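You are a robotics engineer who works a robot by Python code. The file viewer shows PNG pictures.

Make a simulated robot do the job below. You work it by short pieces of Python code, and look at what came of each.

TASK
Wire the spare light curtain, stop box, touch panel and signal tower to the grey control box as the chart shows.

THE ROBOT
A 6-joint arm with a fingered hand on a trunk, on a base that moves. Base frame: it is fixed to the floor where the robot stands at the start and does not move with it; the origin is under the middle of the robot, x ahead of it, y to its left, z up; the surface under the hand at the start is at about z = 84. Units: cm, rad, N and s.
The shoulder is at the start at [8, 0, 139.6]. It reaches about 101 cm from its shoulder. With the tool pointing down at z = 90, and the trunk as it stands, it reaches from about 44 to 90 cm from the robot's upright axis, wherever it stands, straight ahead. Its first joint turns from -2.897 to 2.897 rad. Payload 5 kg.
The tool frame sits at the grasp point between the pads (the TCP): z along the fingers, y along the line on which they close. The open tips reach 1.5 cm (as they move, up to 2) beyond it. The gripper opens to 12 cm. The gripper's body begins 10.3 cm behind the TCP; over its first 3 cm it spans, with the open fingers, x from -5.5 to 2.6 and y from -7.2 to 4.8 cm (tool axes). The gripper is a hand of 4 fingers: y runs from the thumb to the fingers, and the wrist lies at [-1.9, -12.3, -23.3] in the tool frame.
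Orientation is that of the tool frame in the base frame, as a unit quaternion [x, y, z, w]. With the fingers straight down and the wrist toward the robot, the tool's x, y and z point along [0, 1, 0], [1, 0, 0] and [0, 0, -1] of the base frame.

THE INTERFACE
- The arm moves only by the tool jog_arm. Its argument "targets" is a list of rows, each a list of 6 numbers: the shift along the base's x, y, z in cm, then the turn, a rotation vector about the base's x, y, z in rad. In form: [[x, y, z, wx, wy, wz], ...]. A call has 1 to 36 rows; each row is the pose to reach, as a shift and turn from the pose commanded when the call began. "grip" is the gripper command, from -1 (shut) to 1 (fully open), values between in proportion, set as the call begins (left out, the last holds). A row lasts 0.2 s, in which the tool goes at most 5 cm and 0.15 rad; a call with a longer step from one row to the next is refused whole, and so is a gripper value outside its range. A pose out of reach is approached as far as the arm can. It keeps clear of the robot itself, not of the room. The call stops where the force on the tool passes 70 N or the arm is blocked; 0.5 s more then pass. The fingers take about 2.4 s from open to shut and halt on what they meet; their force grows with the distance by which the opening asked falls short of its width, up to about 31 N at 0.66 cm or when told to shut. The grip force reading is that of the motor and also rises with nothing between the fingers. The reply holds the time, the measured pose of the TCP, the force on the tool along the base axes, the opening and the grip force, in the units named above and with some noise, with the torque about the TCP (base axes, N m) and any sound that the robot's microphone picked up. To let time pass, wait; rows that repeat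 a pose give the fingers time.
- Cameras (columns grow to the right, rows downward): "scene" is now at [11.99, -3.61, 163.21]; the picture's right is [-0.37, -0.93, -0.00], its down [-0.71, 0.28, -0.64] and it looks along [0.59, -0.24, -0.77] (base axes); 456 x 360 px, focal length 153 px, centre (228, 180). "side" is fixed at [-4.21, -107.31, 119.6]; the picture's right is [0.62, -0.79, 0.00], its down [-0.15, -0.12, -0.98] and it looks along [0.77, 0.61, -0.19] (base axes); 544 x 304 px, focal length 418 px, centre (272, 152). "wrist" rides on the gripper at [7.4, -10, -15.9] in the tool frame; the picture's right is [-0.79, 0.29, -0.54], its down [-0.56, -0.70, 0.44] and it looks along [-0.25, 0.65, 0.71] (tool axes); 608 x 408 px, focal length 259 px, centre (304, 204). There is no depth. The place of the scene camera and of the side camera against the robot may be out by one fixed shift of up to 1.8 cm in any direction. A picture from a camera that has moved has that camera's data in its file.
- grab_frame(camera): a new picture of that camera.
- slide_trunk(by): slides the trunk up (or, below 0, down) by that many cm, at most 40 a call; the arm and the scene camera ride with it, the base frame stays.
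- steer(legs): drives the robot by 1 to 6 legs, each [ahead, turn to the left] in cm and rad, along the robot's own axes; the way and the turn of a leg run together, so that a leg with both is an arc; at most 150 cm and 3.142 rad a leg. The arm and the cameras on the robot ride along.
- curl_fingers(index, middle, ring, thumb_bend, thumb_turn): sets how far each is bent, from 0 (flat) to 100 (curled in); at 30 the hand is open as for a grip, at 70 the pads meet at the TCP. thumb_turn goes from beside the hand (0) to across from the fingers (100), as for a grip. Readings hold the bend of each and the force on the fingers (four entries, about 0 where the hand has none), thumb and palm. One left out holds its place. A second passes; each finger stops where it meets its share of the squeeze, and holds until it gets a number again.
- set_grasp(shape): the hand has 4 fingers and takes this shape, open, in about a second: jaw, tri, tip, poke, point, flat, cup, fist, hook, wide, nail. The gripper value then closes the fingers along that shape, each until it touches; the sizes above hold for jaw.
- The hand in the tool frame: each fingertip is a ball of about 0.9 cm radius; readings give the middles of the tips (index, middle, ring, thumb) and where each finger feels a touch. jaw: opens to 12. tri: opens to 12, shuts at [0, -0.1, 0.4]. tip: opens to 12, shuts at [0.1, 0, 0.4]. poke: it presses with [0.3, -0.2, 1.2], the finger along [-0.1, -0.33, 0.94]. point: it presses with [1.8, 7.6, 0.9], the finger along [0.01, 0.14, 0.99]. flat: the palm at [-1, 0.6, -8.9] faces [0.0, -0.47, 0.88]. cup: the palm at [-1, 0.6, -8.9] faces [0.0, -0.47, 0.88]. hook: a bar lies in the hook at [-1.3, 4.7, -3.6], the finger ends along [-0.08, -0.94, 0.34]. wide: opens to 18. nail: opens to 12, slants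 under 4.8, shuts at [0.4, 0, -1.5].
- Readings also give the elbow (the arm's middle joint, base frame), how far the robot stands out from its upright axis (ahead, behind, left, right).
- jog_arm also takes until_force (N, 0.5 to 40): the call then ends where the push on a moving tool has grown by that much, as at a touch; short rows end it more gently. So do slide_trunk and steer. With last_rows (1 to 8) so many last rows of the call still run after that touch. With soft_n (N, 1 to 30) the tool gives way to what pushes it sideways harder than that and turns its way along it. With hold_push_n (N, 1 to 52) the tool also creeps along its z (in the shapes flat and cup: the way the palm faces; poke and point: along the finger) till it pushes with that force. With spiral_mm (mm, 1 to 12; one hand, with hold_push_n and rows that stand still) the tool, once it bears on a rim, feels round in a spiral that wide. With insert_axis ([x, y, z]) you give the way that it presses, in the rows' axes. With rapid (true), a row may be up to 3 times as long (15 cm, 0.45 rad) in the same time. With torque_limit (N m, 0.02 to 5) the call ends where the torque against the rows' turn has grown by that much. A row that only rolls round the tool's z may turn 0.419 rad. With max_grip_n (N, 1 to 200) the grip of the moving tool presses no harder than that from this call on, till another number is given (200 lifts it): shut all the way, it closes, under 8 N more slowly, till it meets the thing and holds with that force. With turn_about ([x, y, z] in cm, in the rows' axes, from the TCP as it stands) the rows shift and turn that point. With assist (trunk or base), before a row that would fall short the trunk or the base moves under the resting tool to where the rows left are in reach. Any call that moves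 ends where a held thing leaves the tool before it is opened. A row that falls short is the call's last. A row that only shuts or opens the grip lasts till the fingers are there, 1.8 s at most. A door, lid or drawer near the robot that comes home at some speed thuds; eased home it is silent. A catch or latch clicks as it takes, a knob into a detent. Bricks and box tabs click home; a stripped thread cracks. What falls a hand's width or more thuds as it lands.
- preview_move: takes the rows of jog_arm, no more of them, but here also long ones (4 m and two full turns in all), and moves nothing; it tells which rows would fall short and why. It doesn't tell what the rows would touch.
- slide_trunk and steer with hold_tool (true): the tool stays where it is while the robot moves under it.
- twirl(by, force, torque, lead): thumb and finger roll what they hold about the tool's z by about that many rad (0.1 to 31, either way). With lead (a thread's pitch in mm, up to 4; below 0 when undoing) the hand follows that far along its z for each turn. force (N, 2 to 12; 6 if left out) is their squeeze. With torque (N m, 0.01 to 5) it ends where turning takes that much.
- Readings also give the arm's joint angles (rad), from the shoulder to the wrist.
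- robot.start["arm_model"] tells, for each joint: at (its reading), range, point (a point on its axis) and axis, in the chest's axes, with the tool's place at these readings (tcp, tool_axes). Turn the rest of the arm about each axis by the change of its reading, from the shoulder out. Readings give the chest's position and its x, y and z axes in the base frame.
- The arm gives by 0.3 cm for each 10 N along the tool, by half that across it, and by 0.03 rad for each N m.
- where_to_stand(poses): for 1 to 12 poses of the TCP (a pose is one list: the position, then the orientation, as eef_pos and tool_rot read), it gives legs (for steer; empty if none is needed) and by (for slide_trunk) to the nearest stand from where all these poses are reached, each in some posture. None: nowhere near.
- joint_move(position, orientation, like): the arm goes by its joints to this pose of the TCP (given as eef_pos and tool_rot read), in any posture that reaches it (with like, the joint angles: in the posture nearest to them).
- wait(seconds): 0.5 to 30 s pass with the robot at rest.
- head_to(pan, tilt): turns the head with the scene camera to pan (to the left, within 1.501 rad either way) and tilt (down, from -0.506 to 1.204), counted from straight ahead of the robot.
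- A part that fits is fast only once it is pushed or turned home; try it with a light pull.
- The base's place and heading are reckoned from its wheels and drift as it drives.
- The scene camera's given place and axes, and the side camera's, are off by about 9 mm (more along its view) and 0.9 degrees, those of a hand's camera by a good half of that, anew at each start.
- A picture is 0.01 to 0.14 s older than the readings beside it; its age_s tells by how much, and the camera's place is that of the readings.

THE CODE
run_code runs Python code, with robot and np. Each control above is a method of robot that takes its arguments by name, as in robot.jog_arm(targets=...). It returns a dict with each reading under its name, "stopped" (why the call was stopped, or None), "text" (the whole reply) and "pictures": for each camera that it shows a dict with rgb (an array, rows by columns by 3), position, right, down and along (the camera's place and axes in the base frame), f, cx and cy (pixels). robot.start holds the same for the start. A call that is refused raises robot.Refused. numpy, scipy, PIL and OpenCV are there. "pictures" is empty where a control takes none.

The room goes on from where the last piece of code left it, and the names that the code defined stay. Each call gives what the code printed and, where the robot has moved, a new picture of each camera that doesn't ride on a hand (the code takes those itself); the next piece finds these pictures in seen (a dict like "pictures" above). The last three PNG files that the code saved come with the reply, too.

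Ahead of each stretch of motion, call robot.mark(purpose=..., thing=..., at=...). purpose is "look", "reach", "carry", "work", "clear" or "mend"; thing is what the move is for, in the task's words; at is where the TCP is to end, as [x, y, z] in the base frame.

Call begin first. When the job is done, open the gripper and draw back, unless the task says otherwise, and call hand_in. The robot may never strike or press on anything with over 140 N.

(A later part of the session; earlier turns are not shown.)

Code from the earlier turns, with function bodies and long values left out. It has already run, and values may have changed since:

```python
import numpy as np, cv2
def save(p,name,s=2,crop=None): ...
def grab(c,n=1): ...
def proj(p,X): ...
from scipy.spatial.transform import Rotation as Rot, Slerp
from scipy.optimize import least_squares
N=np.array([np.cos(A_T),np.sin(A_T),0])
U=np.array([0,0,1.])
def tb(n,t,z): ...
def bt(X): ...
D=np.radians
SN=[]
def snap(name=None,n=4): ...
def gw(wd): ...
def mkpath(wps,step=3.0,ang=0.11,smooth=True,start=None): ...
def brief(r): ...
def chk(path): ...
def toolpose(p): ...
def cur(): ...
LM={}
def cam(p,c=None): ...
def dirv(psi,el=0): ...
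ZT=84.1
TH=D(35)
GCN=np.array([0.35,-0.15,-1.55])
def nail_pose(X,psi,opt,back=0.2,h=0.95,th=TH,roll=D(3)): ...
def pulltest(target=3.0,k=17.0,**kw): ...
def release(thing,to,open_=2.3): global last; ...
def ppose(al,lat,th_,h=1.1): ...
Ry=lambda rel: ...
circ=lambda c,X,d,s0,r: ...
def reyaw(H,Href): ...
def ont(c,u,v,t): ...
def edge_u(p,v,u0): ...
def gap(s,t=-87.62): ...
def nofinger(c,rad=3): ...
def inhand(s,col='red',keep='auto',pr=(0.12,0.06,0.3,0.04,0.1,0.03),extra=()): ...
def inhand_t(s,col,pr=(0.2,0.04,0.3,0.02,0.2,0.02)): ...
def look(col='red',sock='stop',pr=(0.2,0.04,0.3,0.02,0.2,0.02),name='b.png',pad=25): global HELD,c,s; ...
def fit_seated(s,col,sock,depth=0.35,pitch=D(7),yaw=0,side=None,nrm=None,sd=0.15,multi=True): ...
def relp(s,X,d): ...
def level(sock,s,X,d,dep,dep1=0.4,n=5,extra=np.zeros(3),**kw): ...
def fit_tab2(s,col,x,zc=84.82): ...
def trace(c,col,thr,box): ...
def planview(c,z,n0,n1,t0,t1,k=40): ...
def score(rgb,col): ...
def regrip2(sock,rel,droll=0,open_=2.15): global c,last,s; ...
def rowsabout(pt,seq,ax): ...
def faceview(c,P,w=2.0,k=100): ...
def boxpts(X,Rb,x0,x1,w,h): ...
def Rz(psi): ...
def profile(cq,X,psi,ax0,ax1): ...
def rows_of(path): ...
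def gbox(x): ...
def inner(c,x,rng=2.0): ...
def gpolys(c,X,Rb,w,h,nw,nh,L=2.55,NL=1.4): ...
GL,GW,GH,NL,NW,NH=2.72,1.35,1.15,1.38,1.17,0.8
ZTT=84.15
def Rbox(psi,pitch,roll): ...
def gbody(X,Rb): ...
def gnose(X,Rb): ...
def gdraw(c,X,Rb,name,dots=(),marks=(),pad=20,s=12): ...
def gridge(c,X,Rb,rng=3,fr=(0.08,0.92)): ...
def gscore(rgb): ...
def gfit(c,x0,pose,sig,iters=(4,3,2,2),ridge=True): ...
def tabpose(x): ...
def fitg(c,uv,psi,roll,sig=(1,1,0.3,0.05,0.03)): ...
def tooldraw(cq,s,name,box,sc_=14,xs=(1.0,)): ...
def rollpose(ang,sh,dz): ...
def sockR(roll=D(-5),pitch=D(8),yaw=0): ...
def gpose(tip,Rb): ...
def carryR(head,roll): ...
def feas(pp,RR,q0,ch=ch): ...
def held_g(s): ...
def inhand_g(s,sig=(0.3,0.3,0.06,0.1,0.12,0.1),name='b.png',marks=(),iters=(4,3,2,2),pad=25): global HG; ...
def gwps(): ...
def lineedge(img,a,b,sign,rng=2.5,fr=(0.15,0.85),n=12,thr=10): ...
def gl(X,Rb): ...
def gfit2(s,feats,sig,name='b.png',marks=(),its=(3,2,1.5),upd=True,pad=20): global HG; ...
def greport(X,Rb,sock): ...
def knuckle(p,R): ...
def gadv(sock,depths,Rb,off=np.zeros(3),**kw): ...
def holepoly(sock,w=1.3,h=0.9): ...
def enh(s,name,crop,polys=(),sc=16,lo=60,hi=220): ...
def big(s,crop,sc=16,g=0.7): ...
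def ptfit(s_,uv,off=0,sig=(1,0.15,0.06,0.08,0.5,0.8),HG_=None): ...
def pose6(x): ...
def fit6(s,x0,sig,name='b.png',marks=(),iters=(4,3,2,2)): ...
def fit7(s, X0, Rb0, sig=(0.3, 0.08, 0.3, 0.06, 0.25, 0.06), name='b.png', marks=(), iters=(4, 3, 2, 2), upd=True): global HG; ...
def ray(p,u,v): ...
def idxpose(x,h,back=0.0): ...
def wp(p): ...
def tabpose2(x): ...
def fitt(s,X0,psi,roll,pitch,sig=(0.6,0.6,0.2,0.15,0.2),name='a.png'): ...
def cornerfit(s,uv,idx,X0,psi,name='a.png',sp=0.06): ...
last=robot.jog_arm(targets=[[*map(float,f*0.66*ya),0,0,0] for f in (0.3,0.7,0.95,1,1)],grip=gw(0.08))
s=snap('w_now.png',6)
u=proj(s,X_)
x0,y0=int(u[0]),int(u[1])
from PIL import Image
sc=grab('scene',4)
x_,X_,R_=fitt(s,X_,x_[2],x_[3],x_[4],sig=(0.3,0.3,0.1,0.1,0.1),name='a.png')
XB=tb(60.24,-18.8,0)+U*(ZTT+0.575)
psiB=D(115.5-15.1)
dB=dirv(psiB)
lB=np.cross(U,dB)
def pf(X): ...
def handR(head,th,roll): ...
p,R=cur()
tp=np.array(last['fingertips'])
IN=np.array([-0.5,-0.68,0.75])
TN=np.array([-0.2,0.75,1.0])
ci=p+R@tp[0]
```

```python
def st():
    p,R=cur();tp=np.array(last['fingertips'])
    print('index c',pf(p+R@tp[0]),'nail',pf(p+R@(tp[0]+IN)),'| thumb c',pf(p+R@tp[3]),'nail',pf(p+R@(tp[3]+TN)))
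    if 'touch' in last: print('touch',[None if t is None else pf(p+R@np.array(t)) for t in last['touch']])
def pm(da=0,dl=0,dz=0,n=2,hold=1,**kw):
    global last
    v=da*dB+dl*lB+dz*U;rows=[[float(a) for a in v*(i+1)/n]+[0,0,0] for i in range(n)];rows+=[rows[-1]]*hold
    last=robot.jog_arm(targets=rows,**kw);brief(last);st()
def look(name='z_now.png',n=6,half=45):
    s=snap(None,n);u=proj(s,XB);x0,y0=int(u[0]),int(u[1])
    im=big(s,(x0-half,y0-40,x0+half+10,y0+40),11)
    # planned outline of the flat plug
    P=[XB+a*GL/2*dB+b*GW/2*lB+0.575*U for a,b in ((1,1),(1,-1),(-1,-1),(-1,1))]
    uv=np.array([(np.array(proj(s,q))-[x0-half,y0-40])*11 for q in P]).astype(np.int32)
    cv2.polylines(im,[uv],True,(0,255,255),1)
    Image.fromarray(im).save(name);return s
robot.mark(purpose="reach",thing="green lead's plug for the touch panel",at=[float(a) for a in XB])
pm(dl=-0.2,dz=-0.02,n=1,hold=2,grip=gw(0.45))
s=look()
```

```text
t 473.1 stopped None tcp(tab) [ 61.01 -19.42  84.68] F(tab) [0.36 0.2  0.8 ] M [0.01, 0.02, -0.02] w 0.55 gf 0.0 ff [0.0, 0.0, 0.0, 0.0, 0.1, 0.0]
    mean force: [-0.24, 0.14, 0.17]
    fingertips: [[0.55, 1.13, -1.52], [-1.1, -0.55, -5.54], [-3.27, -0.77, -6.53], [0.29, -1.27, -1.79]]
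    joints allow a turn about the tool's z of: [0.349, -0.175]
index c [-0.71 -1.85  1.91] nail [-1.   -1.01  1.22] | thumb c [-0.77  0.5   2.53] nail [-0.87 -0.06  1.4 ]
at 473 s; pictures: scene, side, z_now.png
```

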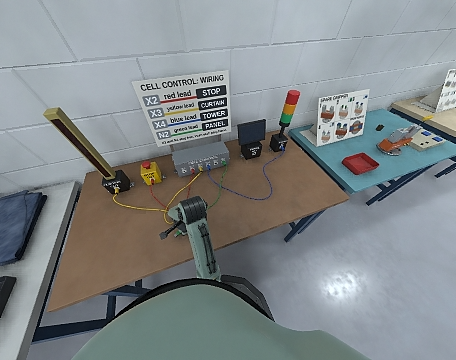

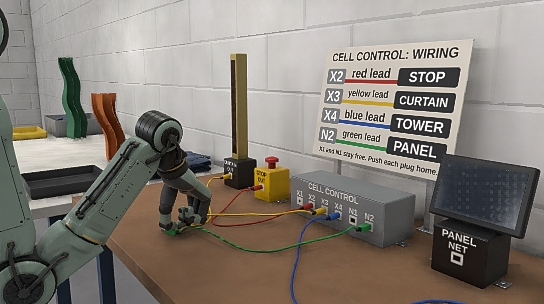

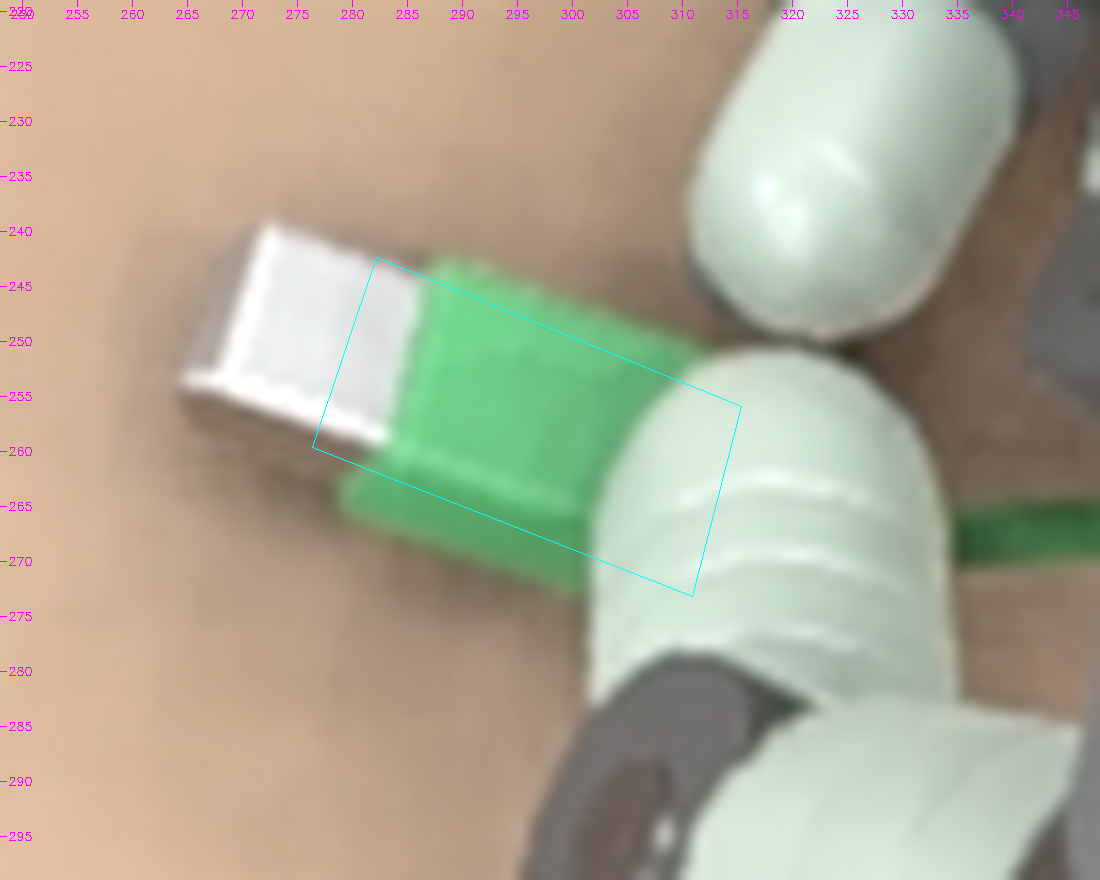

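```python
def look(name='z_now.png',n=6,half=45):
    s=snap(None,n);c=cam(s);u=proj(c,XB);x0,y0=int(u[0]),int(u[1])
    im=big(s,(x0-half,y0-40,x0+half+10,y0+40),11)
    P=[XB+a*GL/2*dB+b*GW/2*lB+0.575*U for a,b in ((1,1),(1,-1),(-1,-1),(-1,1))]
    f=lambda q:((np.array(proj(c,q))+0.5-[x0-half,y0-40])*11).astype(np.int32)
    cv2.polylines(im,[np.array([f(q) for q in P])],True,(0,255,255),1)
    for q in (s['tcp']+s['R']@(s['tips'][0]+IN),s['tcp']+s['R']@(s['tips'][3]+TN)): cv2.circle(im,tuple(int(a) for a in f(q)),4,(255,0,0),1)
    Image.fromarray(im).save(name);return s
s=look()
x1,X1,R1=fitt(s,XB,psiB,0.05,0.0,sig=(0.3,0.3,0.1,0.25,0.03),name='a.png')
sd=grab('side',6);Image.fromarray(big(sd,(155,195,255,255),10)).save('side_z.png')
```

```text
[ 60.31 -18.89  84.81] head 116.7 roll 6.2 nose-up -0.7 0.57 29
  tip 0 in plug [-0.65 -1.66  1.43] h 1.91
  tip 3 in plug [-0.67  0.74  1.79] h 2.53
at 473 s; pictures: z_now.png, a.png, side_z.png
```

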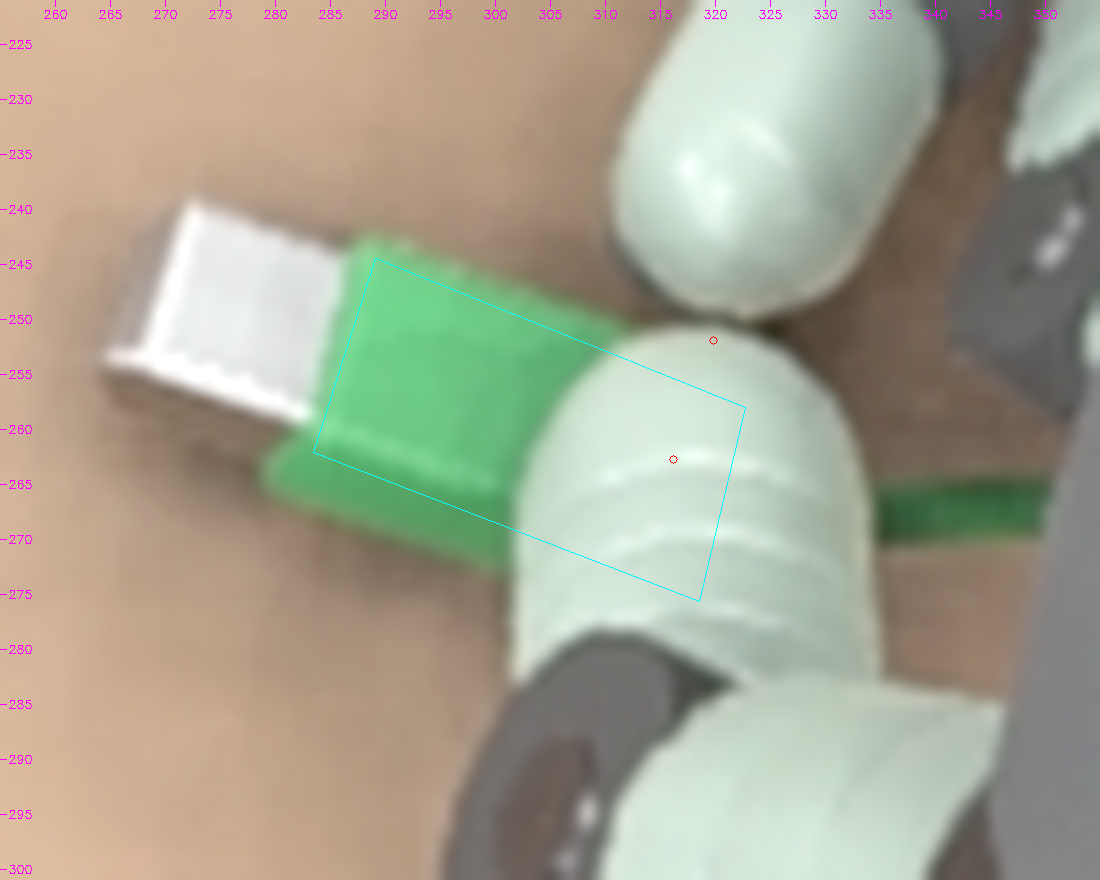

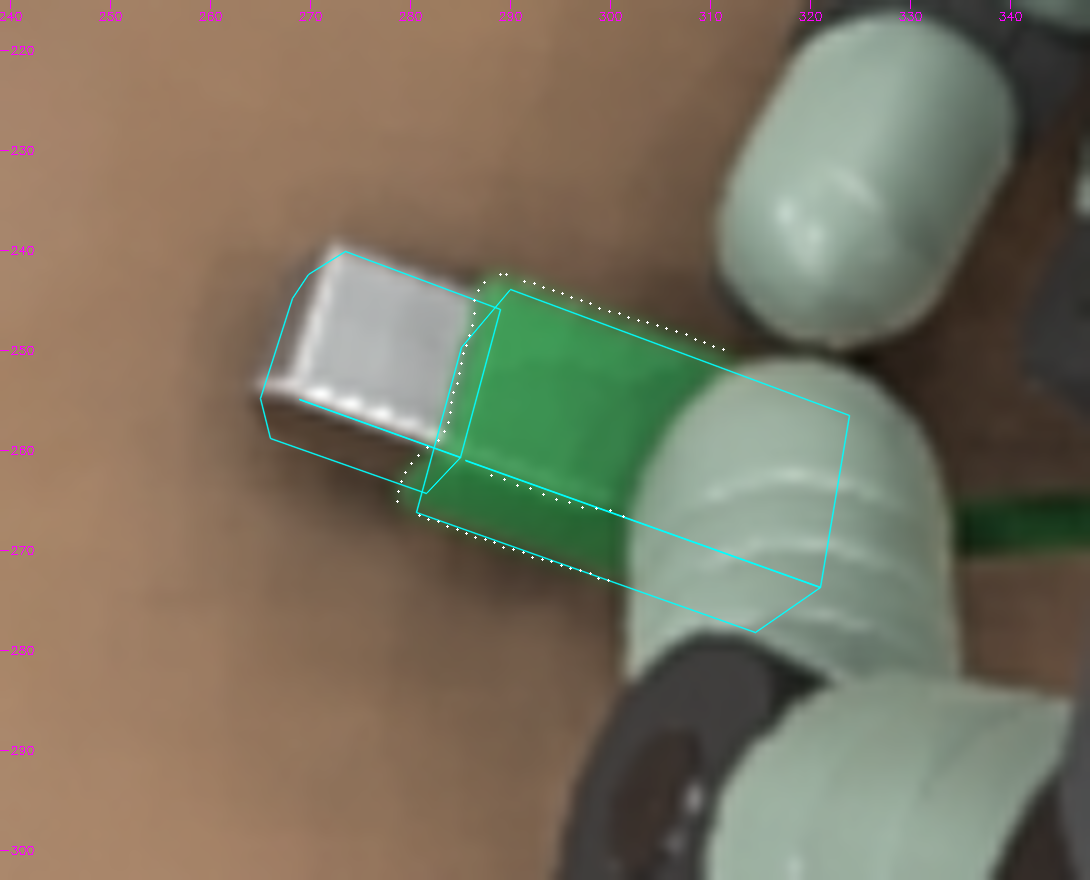

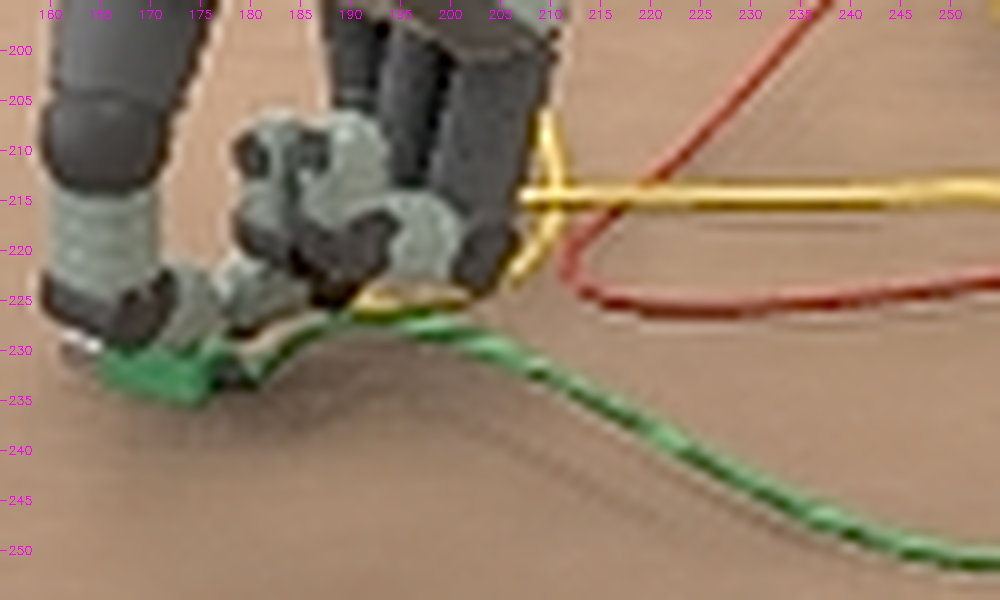

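```python
pm(dl=-0.08,dz=-0.3,n=2,hold=2,grip=gw(0.95))
s=look()
x1,X1,R1=fitt(s,XB,psiB,0.0,0.0,sig=(0.3,0.3,0.1,0.25,0.03),name=None)
```

```text
t 474.0 stopped None tcp(tab) [ 61.18 -19.24  84.33] F(tab) [-0.33  0.84  2.3 ] M [-0.03, 0.01, 0.01] w 0.93 gf 0.0 ff [0.0, 0.1, 0.0, 0.0, 2.5, 0.0]
    mean force: [-0.52, 0.16, 2.07]
    fingertips: [[0.47, 1.34, -1.48], [-1.1, -0.36, -5.52], [-3.27, -0.77, -6.53], [0.28, -1.42, -1.71]]
    touch: [-, -, -, [-0.24, -0.63, -0.75]]
    joints allow a turn about the tool's z of: [0.349, -0.175]
index c [-0.67 -2.21  1.76] nail [-0.96 -1.37  1.06] | thumb c [-0.63  0.49  2.41] nail [-0.72 -0.08  1.28]
touch [None, None, None, array([-1.04, -0.08,  1.26])]
[ 60.31 -18.76  84.87] head 117.3 roll 12.0 nose-up -0.7 0.33 50
  tip 0 in plug [-0.76 -1.85  1.45] h 1.76
  tip 3 in plug [-0.63  0.92  1.52] h 2.41
at 474 s; pictures: scene, side, z_now.png
```

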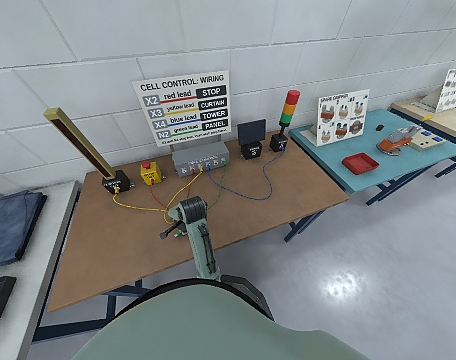

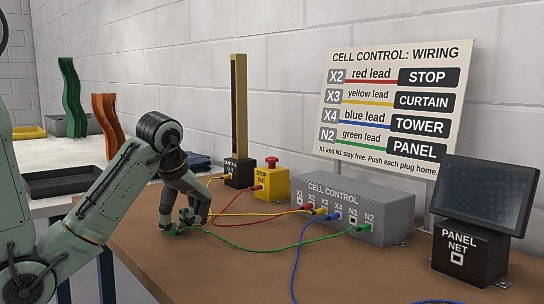

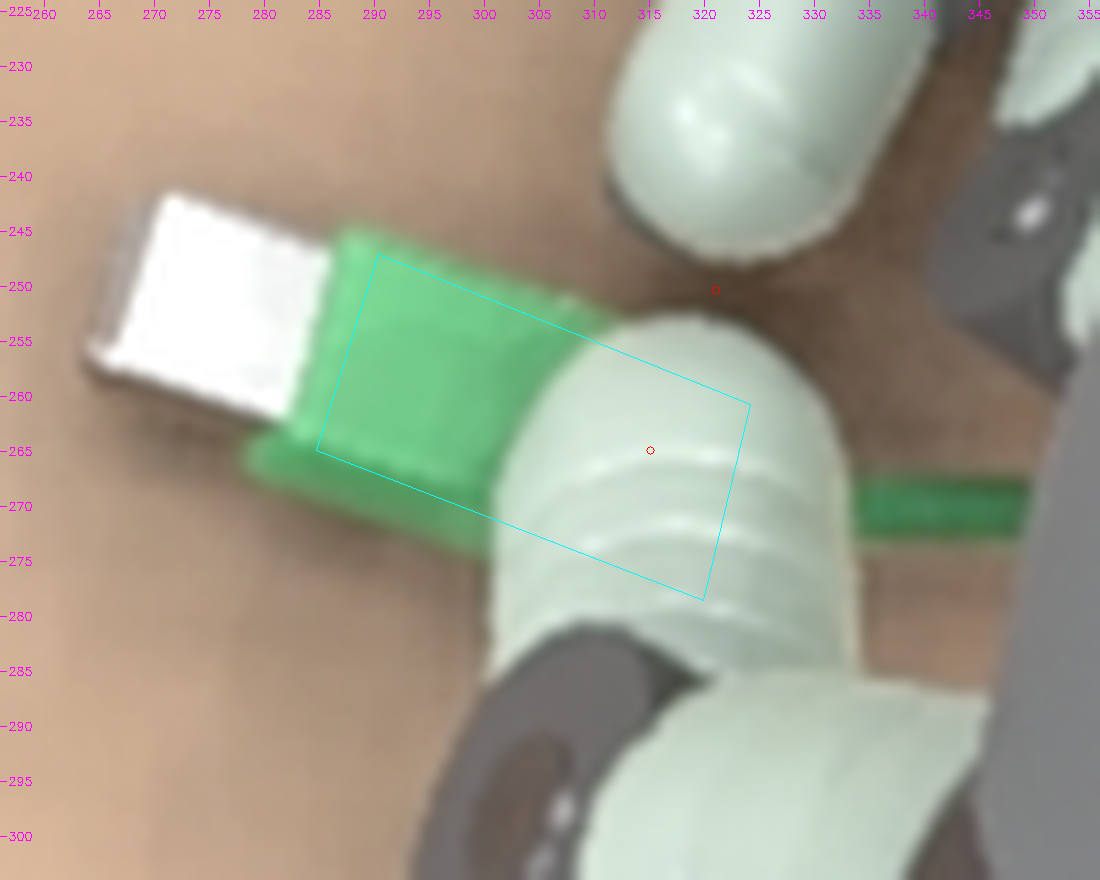

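```python
TN=np.array([-0.52,0.79,0.96])
def prow(L,hold=1,**kw):
    global last
    rows=[[float(a) for a in (q[0]*dB+q[1]*lB+q[2]*U)]+[0,0,0] for q in L];rows+=[rows[-1]]*hold
    last=robot.jog_arm(targets=rows,**kw);brief(last);st()
prow([(0,0,0.2),(0.35,0,0.22),(0.7,0,0.22),(0.72,0,0.12)])
s=look()
x1,X1,R1=fitt(s,XB,psiB,0.0,0.0,sig=(0.3,0.3,0.1,0.25,0.03),name=None)
```

```text
t 475.3 stopped None tcp(tab) [ 60.69 -18.6   84.48] F(tab) [-0.14 -0.25 -1.3 ] M [0.02, 0.02, 0.03] w 0.92 gf 0.1 ff [0.1, 0.1, 0.0, 0.1, 0.1, 0.0]
    fingertips: [[0.47, 1.34, -1.48], [-1.1, -0.36, -5.52], [-3.27, -0.77, -6.53], [0.23, -1.43, -1.58]]
    joints allow a turn about the tool's z of: [0.349, -0.175]
index c [-0.03 -2.19  1.8 ] nail [-0.32 -1.35  1.11] | thumb c [-0.01  0.54  2.32] nail [-0.43 -0.03  1.17]
[ 60.43 -18.8   84.88] head 119.0 roll 13.4 nose-up -0.7 0.61 18
  tip 0 in plug [-0.08 -1.72  1.51] h 1.80
  tip 3 in plug [0.1  1.06 1.38] h 2.32
at 476 s; pictures: scene, side, z_now.png
```

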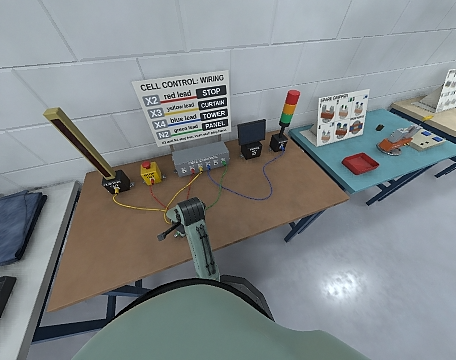

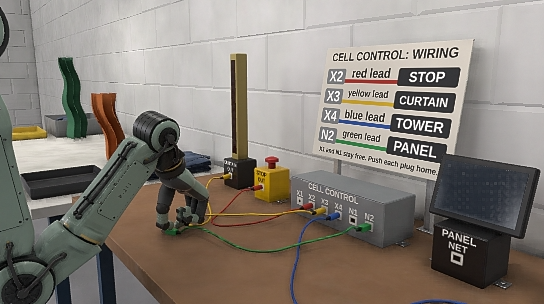

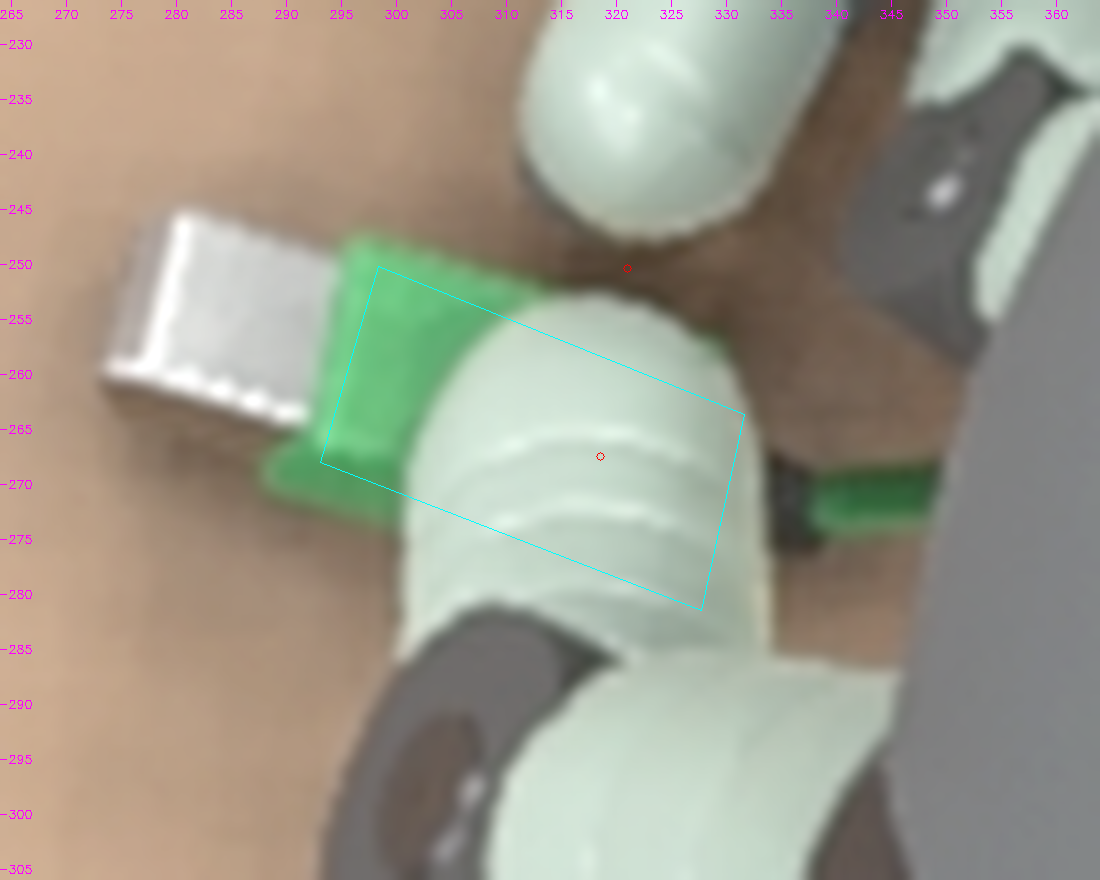

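```python
r=cornerfit(s,np.array([[280.5,245.5],[277.3,260],[296,247.5],[292.3,266.5],[287.8,270.3],[329.5,257.5]]),[0,1,2,3,4,5],XB,psiB,'a.png')
print(r)
```

```text
[ 60.36 -18.6   84.8 ] head 122.0 roll 3.3 nose-up 1.5 [-0.6  0.1 -0.4  0.6 -0.1  0.8  0.9 -1.2  0.  -0.8  0.1  0.5  0.3]
  tip 0 in plug [-0.36 -1.89  1.28] h 1.80
  tip 3 in plug [-0.01  0.85  1.63] h 2.32
(array([ 53.43, -33.68,   1.87,   0.06,   0.03]), array([ 53.43, -33.68,  84.8 ]), array([[-0.29, -0.95,  0.06],
       [ 0.96, -0.29, -0.01],
       [ 0.03,  0.06,  1.  ]]))
at 476 s; pictures: a.png
```

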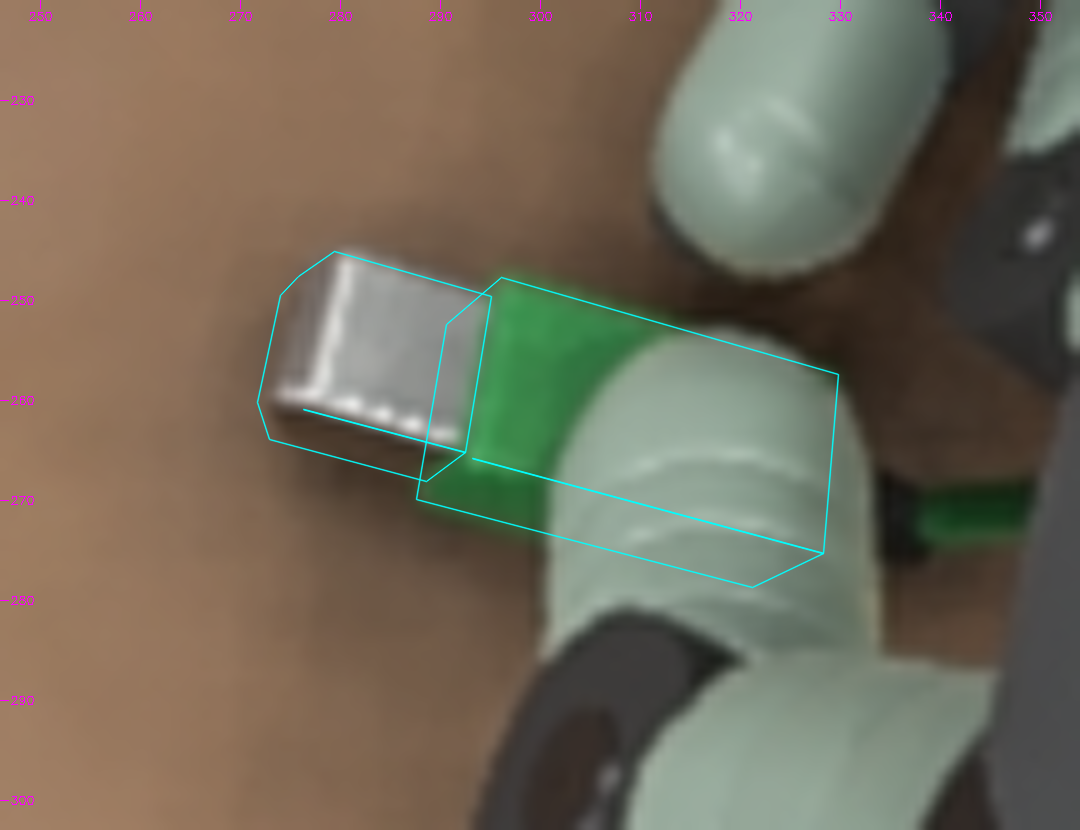

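```python
XB=r[1].copy();XB[2]=ZTT+0.575;psiB=r[0][2];dB=dirv(psiB);lB=np.cross(U,dB);st()
AM=robot.start['arm_model']
def fk(q,chestp,chestR):
    Rt=np.eye(3);tt=np.zeros(3)
    for i in range(7):
        a=np.array(AM['axis'][i]);
        if np.linalg.norm(a)<1e-6: continue
        Ri=Rot.from_rotvec(a/np.linalg.norm(a)*(q[i]-AM['at'][i])).as_matrix();pt=np.array(AM['point'][i])
        tt=Rt@(pt-Ri@pt)+tt;Rt=Rt@Ri
    p=Rt@np.array(AM['tcp'])+tt;R=Rt@np.array(AM['tool_axes']).T
    return chestp+chestR@p,chestR@R
def chest(): return np.array(last['chest position']),np.array(last['chest axes']).T
def ik(p,R,dz=0,qs=None):
    cp,cR=chest();cp=cp+dz*U;qs=np.array(last['joint angles']) if qs is None else qs
    def res(x):
        q=np.insert(x,2,0);a,b=fk(q,cp,cR);return np.r_[a-p,30*Rot.from_matrix(b@R.T).as_rotvec()]
    o=least_squares(res,np.delete(qs,2));return np.insert(o.x,2,0),o.cost
a,b=fk(np.array(last['joint angles']),*chest());print(a-cur()[0],np.degrees(Rot.from_matrix(b@cur()[1].T).as_rotvec()))
p,R=cur();tp=np.array(last['fingertips']);tn=p+R@(tp[3]+TN)
for dz in (0,3,6,9,12):
    for (h,th,ro) in ((118,3,-18),(122,3,-18),(122,9,-18),(122,20,2)):
        Rn=handR(h,th,ro);q,c=ik(tn-Rn@(tp[3]+TN),Rn,dz);print(dz,h,th,ro,q.round(2),'%.3f'%c)
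for dz in (6,9,12):
  for th in (10,18,26):
    pp,Rp=nail_pose(LM['panel']-3*N,D(-15.1),'A',0,4.5,D(th),D(2));q,c=ik(pp,Rp,dz,np.array([0.8,0.6,0,1.8,0,-1.5,-1]));print('panel',dz,th,q.round(2),'%.3f'%c)
```

```text
index c [-0.39 -1.96  1.8 ] nail [-0.58 -1.1   1.11] | thumb c [-0.06  0.75  2.32] nail [-0.54  0.23  1.17]
[-0.07  0.07 -0.16] [-0.02 -0.   -0.16]
0 118 3 -18 [-0.03  0.1   0.    2.37  0.21 -2.17 -0.25] 0.000
0 122 3 -18 [-0.03  0.1   0.    2.36  0.24 -2.17 -0.31] 0.000
0 122 9 -18 [ 0.03  0.12  0.    2.32  0.35 -2.19 -0.24] 0.000
0 122 20 2 [ 0.3  -0.04  0.    2.35  0.75 -1.9  -0.31] 0.000
3 118 3 -18 [-0.03  0.04  0.    2.32  0.2  -2.07 -0.28] 0.000
3 122 3 -18 [-0.03  0.05  0.    2.31  0.22 -2.07 -0.34] 0.000
3 122 9 -18 [ 0.03  0.06  0.    2.28  0.33 -2.09 -0.28] 0.000
3 122 20 2 [ 0.3  -0.09  0.    2.3   0.73 -1.82 -0.38] 0.000
6 118 3 -18 [-0.03 -0.01  0.    2.27  0.19 -1.97 -0.3 ] 0.000
6 122 3 -18 [-0.03 -0.    0.    2.26  0.21 -1.98 -0.36] 0.000
6 122 9 -18 [ 0.03  0.02  0.    2.23  0.31 -2.   -0.32] 0.000
6 122 20 2 [ 0.3  -0.13  0.    2.24  0.72 -1.75 -0.45] 0.000
9 118 3 -18 [-0.03 -0.05  0.    2.21  0.18 -1.87 -0.32] 0.000
9 122 3 -18 [-0.03 -0.04  0.    2.21  0.2  -1.88 -0.38] 0.000
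9 122 9 -18 [ 0.03 -0.02  0.    2.17  0.3  -1.91 -0.35] 0.000
9 122 20 2 [ 0.3  -0.16  0.    2.17  0.71 -1.68 -0.51] 0.000
12 118 3 -18 [-0.03 -0.08  0.    2.15  0.18 -1.78 -0.33] 0.000
12 122 3 -18 [-0.03 -0.08  0.    2.14  0.2  -1.79 -0.4 ] 0.000
12 122 9 -18 [ 0.03 -0.06  0.    2.11  0.29 -1.82 -0.38] 0.000
12 122 20 2 [ 0.3  -0.18  0.    2.1   0.7  -1.61 -0.57] 0.000
panel 6 10 [ 0.52  0.74  0.    1.07 -0.53 -1.34  1.13] 0.000
panel 6 18 [ 0.55  0.66  0.    1.19 -0.46 -1.27  1.17] 0.000
panel 6 26 [ 0.57  0.58  0.    1.28 -0.4  -1.17  1.21] 0.000
panel 9 10 [ 0.52  0.73  0.    1.   -0.54 -1.27  1.18] 0.000
panel 9 18 [ 0.55  0.65  0.    1.12 -0.48 -1.19  1.21] 0.000
panel 9 26 [ 0.57  0.57  0.    1.21 -0.42 -1.09  1.24] 0.000
panel 12 10 [ 0.52  0.73  0.    0.91 -0.55 -1.2   1.23] 0.000
panel 12 18 [ 0.55  0.64  0.    1.04 -0.49 -1.12  1.25] 0.000
panel 12 26 [ 0.57  0.57  0.    1.13 -0.44 -1.02  1.28] 0.000
at 476 s; pictures: none, as the robot has not moved
```

```python
prow([(0.05,-0.25,0.02),(0.05,-0.25,-0.18)])
p_pin,R_pin=cur()
last=robot.slide_trunk(by=8,hold_tool=True);brief(last);st();print(pf(cur()[0])-pf(p_pin),last['joint angles'],last['chest position'])
s=look()
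```

```text
t 476.3 stopped None tcp(tab) [ 60.91 -18.6   84.45] F(tab) [-0.81 -0.84  2.2 ] M [-0.02, 0.01, 0.0] w 1.02 gf 0.1 ff [0.0, 0.0, 0.1, 0.0, 2.9, 0.1]
    fingertips: [[0.47, 1.34, -1.48], [-1.1, -0.36, -5.52], [-3.27, -0.77, -6.53], [0.32, -1.4, -1.75]]
    touch: [-, -, -, [-0.16, -0.63, -0.81]]
    joints allow a turn about the tool's z of: [0.349, -0.175]
index c [-0.44 -2.09  1.51] nail [-0.63 -1.23  0.81] | thumb c [-0.06  0.55  2.19] nail [-0.54  0.03  1.05]
touch [None, None, None, array([-0.5 ,  0.04,  1.08])]
t 478.1 stopped None tcp(tab) [ 60.89 -18.39  84.39] F(tab) [-0.2  -1.19  5.6 ] M [-0.05, 0.02, 0.0] w 0.99 gf 0.1 ff [0.1, 0.0, 0.0, 0.1, 5.4, 0.0]
    fingertips: [[0.47, 1.34, -1.48], [-1.1, -0.36, -5.52], [-3.27, -0.77, -6.53], [0.33, -1.51, -1.59]]
    touch: [-, -, -, [-0.24, -0.69, -0.69]]
index c [-0.48 -2.21  1.79] nail [-0.68 -1.35  1.09] | thumb c [-0.04  0.55  2.34] nail [-0.52  0.03  1.19]
touch [None, None, None, array([-0.59,  0.01,  1.24])]
[-0.04 -0.12  0.28] [0.058, -0.134, 0.0, 2.288, 0.295, -1.731, -0.192] [10.62, -29.85, 134.2]
at 478 s; pictures: scene, side, z_now.png
```

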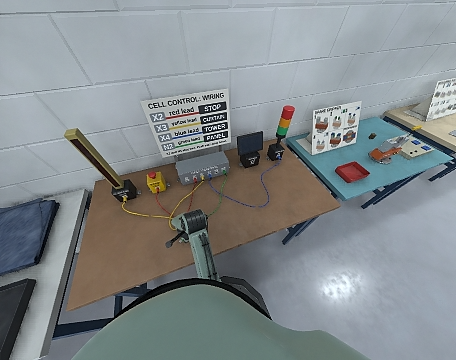

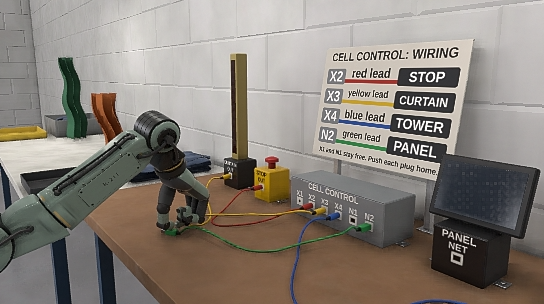

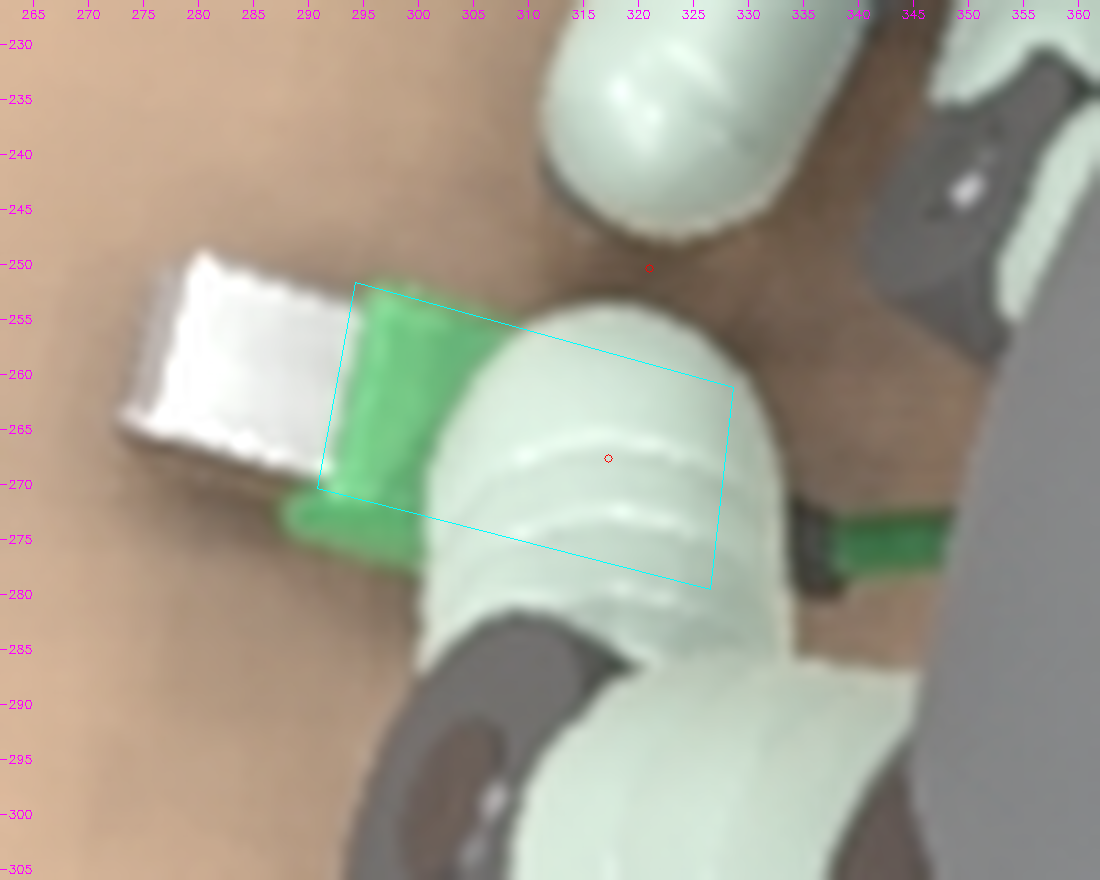

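```python
def rturn(pt,Rn,shift,n=4,hold=1,pre=None,**kw):
    global last
    p,R=cur();w=Rot.from_matrix(Rn@R.T).as_rotvec()
    v=lambda q:q[0]*dB+q[1]*lB+q[2]*U
    rows=[]
    v0=np.zeros(3)
    if pre is not None: v0=v(pre);rows.append([*map(float,v0),0,0,0])
    for i in range(n):
        f=(i+1)/n;rows.append([*map(float,v0+(v(shift)-v0)*f),*map(float,w*f)])
    rows+=[rows[-1]]*hold
    last=robot.jog_arm(targets=rows,turn_about=[float(a) for a in pt-p],**kw);brief(last);st()
p,R=cur();tp=np.array(last['fingertips']);tn=p+R@np.array(last['touch'][3])
Rn=handR(120,4,-18)
t=chk(mkpath([(tn-Rn@np.array(last['touch'][3]),Rn)]));print(t)
if 'every row' in t:
    rturn(tn,Rn,(0.1,-0.1,0.3),n=5,pre=(0,0,0.33))
    s=look()
```

```text
every row is in reach
t 480.0 stopped None tcp(tab) [ 60.84 -18.29  84.55] F(tab) [-0.82 -0.02  0.  ] M [-0.02, 0.0, -0.04] w 0.99 gf 0.0 ff [0.0, 0.0, 0.0, 0.1, 0.0, 0.0]
    fingertips: [[0.47, 1.34, -1.48], [-1.1, -0.36, -5.52], [-3.27, -0.77, -6.53], [0.33, -1.51, -1.59]]
    joints allow a turn about the tool's z of: [0.873, -0.349]
index c [ 0.23 -2.29  1.66] nail [-0.18 -1.39  1.13] | thumb c [0.17 0.39 2.64] nail [-0.29 -0.04  1.45]
at 480 s; pictures: scene, side, z_now.png
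```

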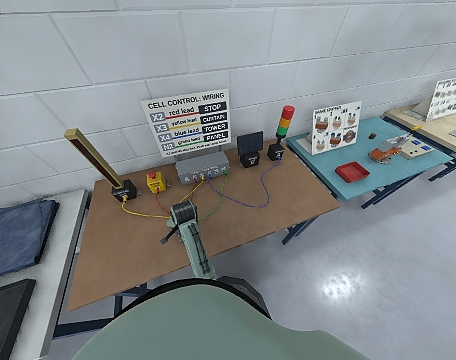

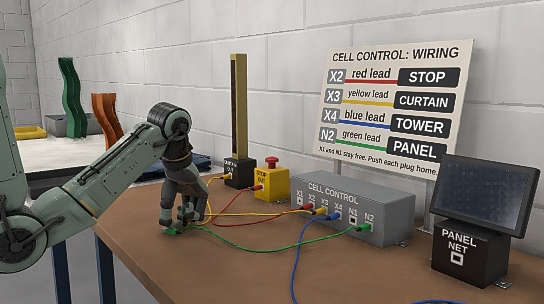

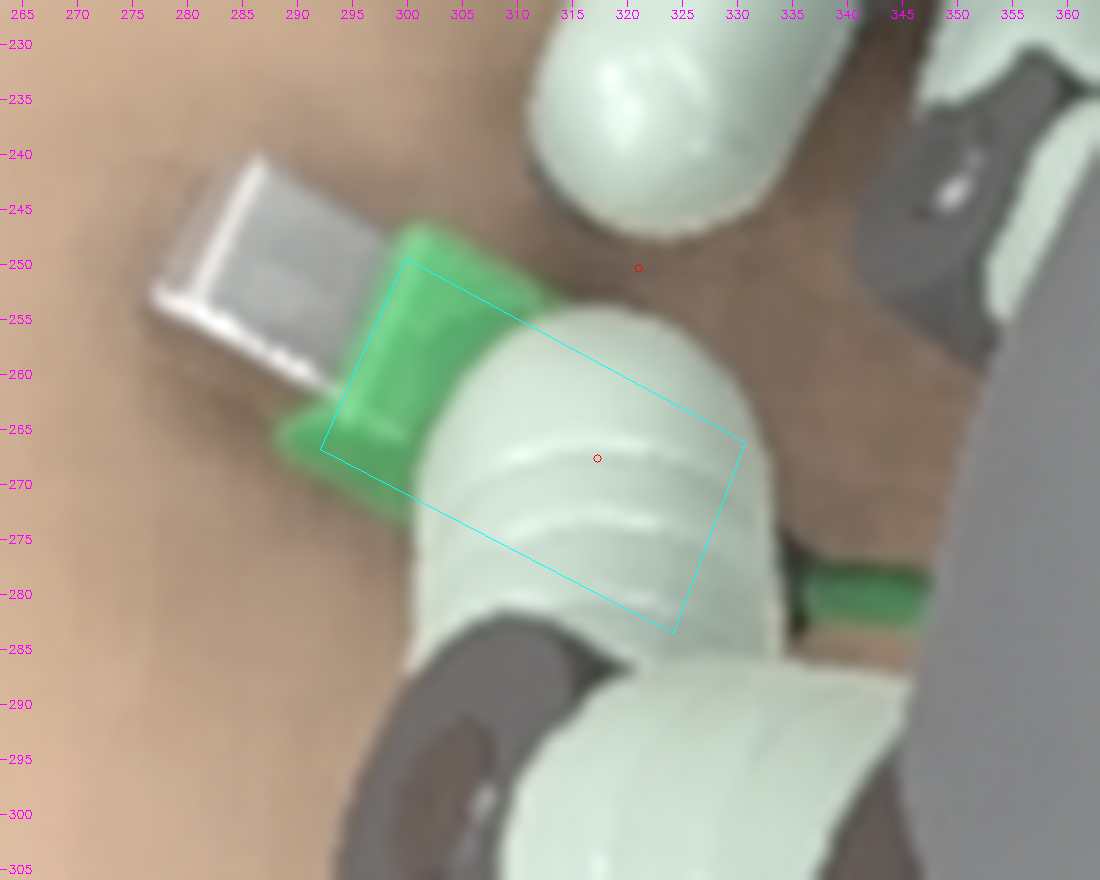

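```python
def curm(n=12):
    L=[toolpose(robot.grab_frame(camera='wrist')['pictures']['wrist']) for i in range(n)]
    P=np.array([a for a,b in L]);return P.mean(0),Rot.from_matrix([b for a,b in L]).mean().as_matrix(),P.std(0)
p,R,sd=curm();print(bt(p),sd)
def st():
    p,R,_=curm(10);tp=np.array(last['fingertips'])
    print('index c',pf(p+R@tp[0]),'nail',pf(p+R@(tp[0]+IN)),'| thumb c',pf(p+R@tp[3]),'nail',pf(p+R@(tp[3]+TN)))
    if 'touch' in last: print('touch',[None if t is None else pf(p+R@np.array(t)) for t in last['touch']])
st()
r2=cornerfit(s,np.array([[286.5,240.7],[280.3,254.5],[300.7,246.3],[294,263.3],[288.2,266]]),[0,1,2,3,4],XB,psiB,'a.png')
print(pf(r2[1]))
```

```text
[ 60.86 -18.37  84.79] [0. 0. 0.]
index c [ 0.23 -2.29  1.66] nail [-0.18 -1.39  1.13] | thumb c [0.17 0.39 2.64] nail [-0.29 -0.04  1.45]
[ 60.46 -18.56  84.85] head 120.9 roll 8.7 nose-up 1.1 [-0.4  0.1 -0.3 -0.1  0.2  0.8  0.5 -0.4  0.  -0.3  0.2]
  tip 0 in plug [ 0.31 -2.01  1.28] h 1.66
  tip 3 in plug [0.22 0.79 1.84] h 2.64
[-0.02 -0.11  0.7 ]
at 480 s; pictures: a.png
```

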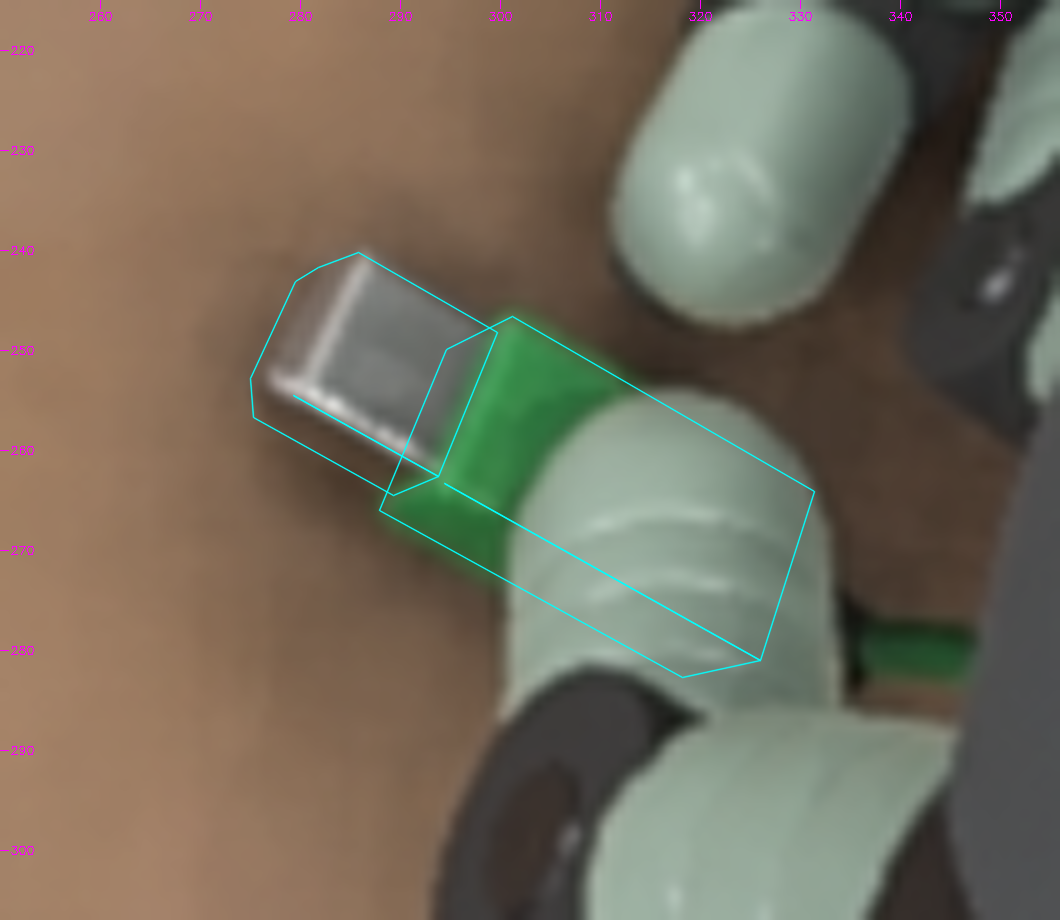

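```python
def st():
    p,R=cur();p=(p+np.array(last['eef_pos']))/2;tp=np.array(last['fingertips'])
    print('index c',pf(p+R@tp[0]),'nail',pf(p+R@(tp[0]+IN)),'| thumb c',pf(p+R@tp[3]),'nail',pf(p+R@(tp[3]+TN)))
    if 'touch' in last: print('touch',[None if t is None else pf(p+R@np.array(t)) for t in last['touch']])
prow([(0,0.05,-0.05),(0,0.3,-0.07),(0,0.55,-0.07),(0,0.78,-0.1),(0,0.82,-0.27),(0,0.82,-0.42)],hold=2,grip=gw(1.27))
s=look()
```

```text
t 481.8 stopped None tcp(tab) [ 60.18 -18.81  84.18] F(tab) [0.29 0.08 2.7 ] M [0.03, -0.09, -0.03] w 1.23 gf 0.1 ff [3.2, 0.1, 0.1, 0.0, 0.1, 0.0]
    mean force: [0.36, 0.1, 1.17]
    fingertips: [[0.46, 1.63, -1.46], [-1.1, -0.36, -5.52], [-3.27, -0.77, -6.53], [0.3, -1.58, -1.61]]
    touch: [[-0.01, 3.85, -1.53], -, -, -]
    joints allow a turn about the tool's z of: [1.047, -0.349]
index c [ 0.17 -1.72  1.01] nail [-0.25 -0.82  0.47] | thumb c [0.1  1.29 2.13] nail [-0.36  0.86  0.94]
touch [array([-0.38, -3.83,  0.36]), None, None, None]
at 482 s; pictures: scene, side, z_now.png
```

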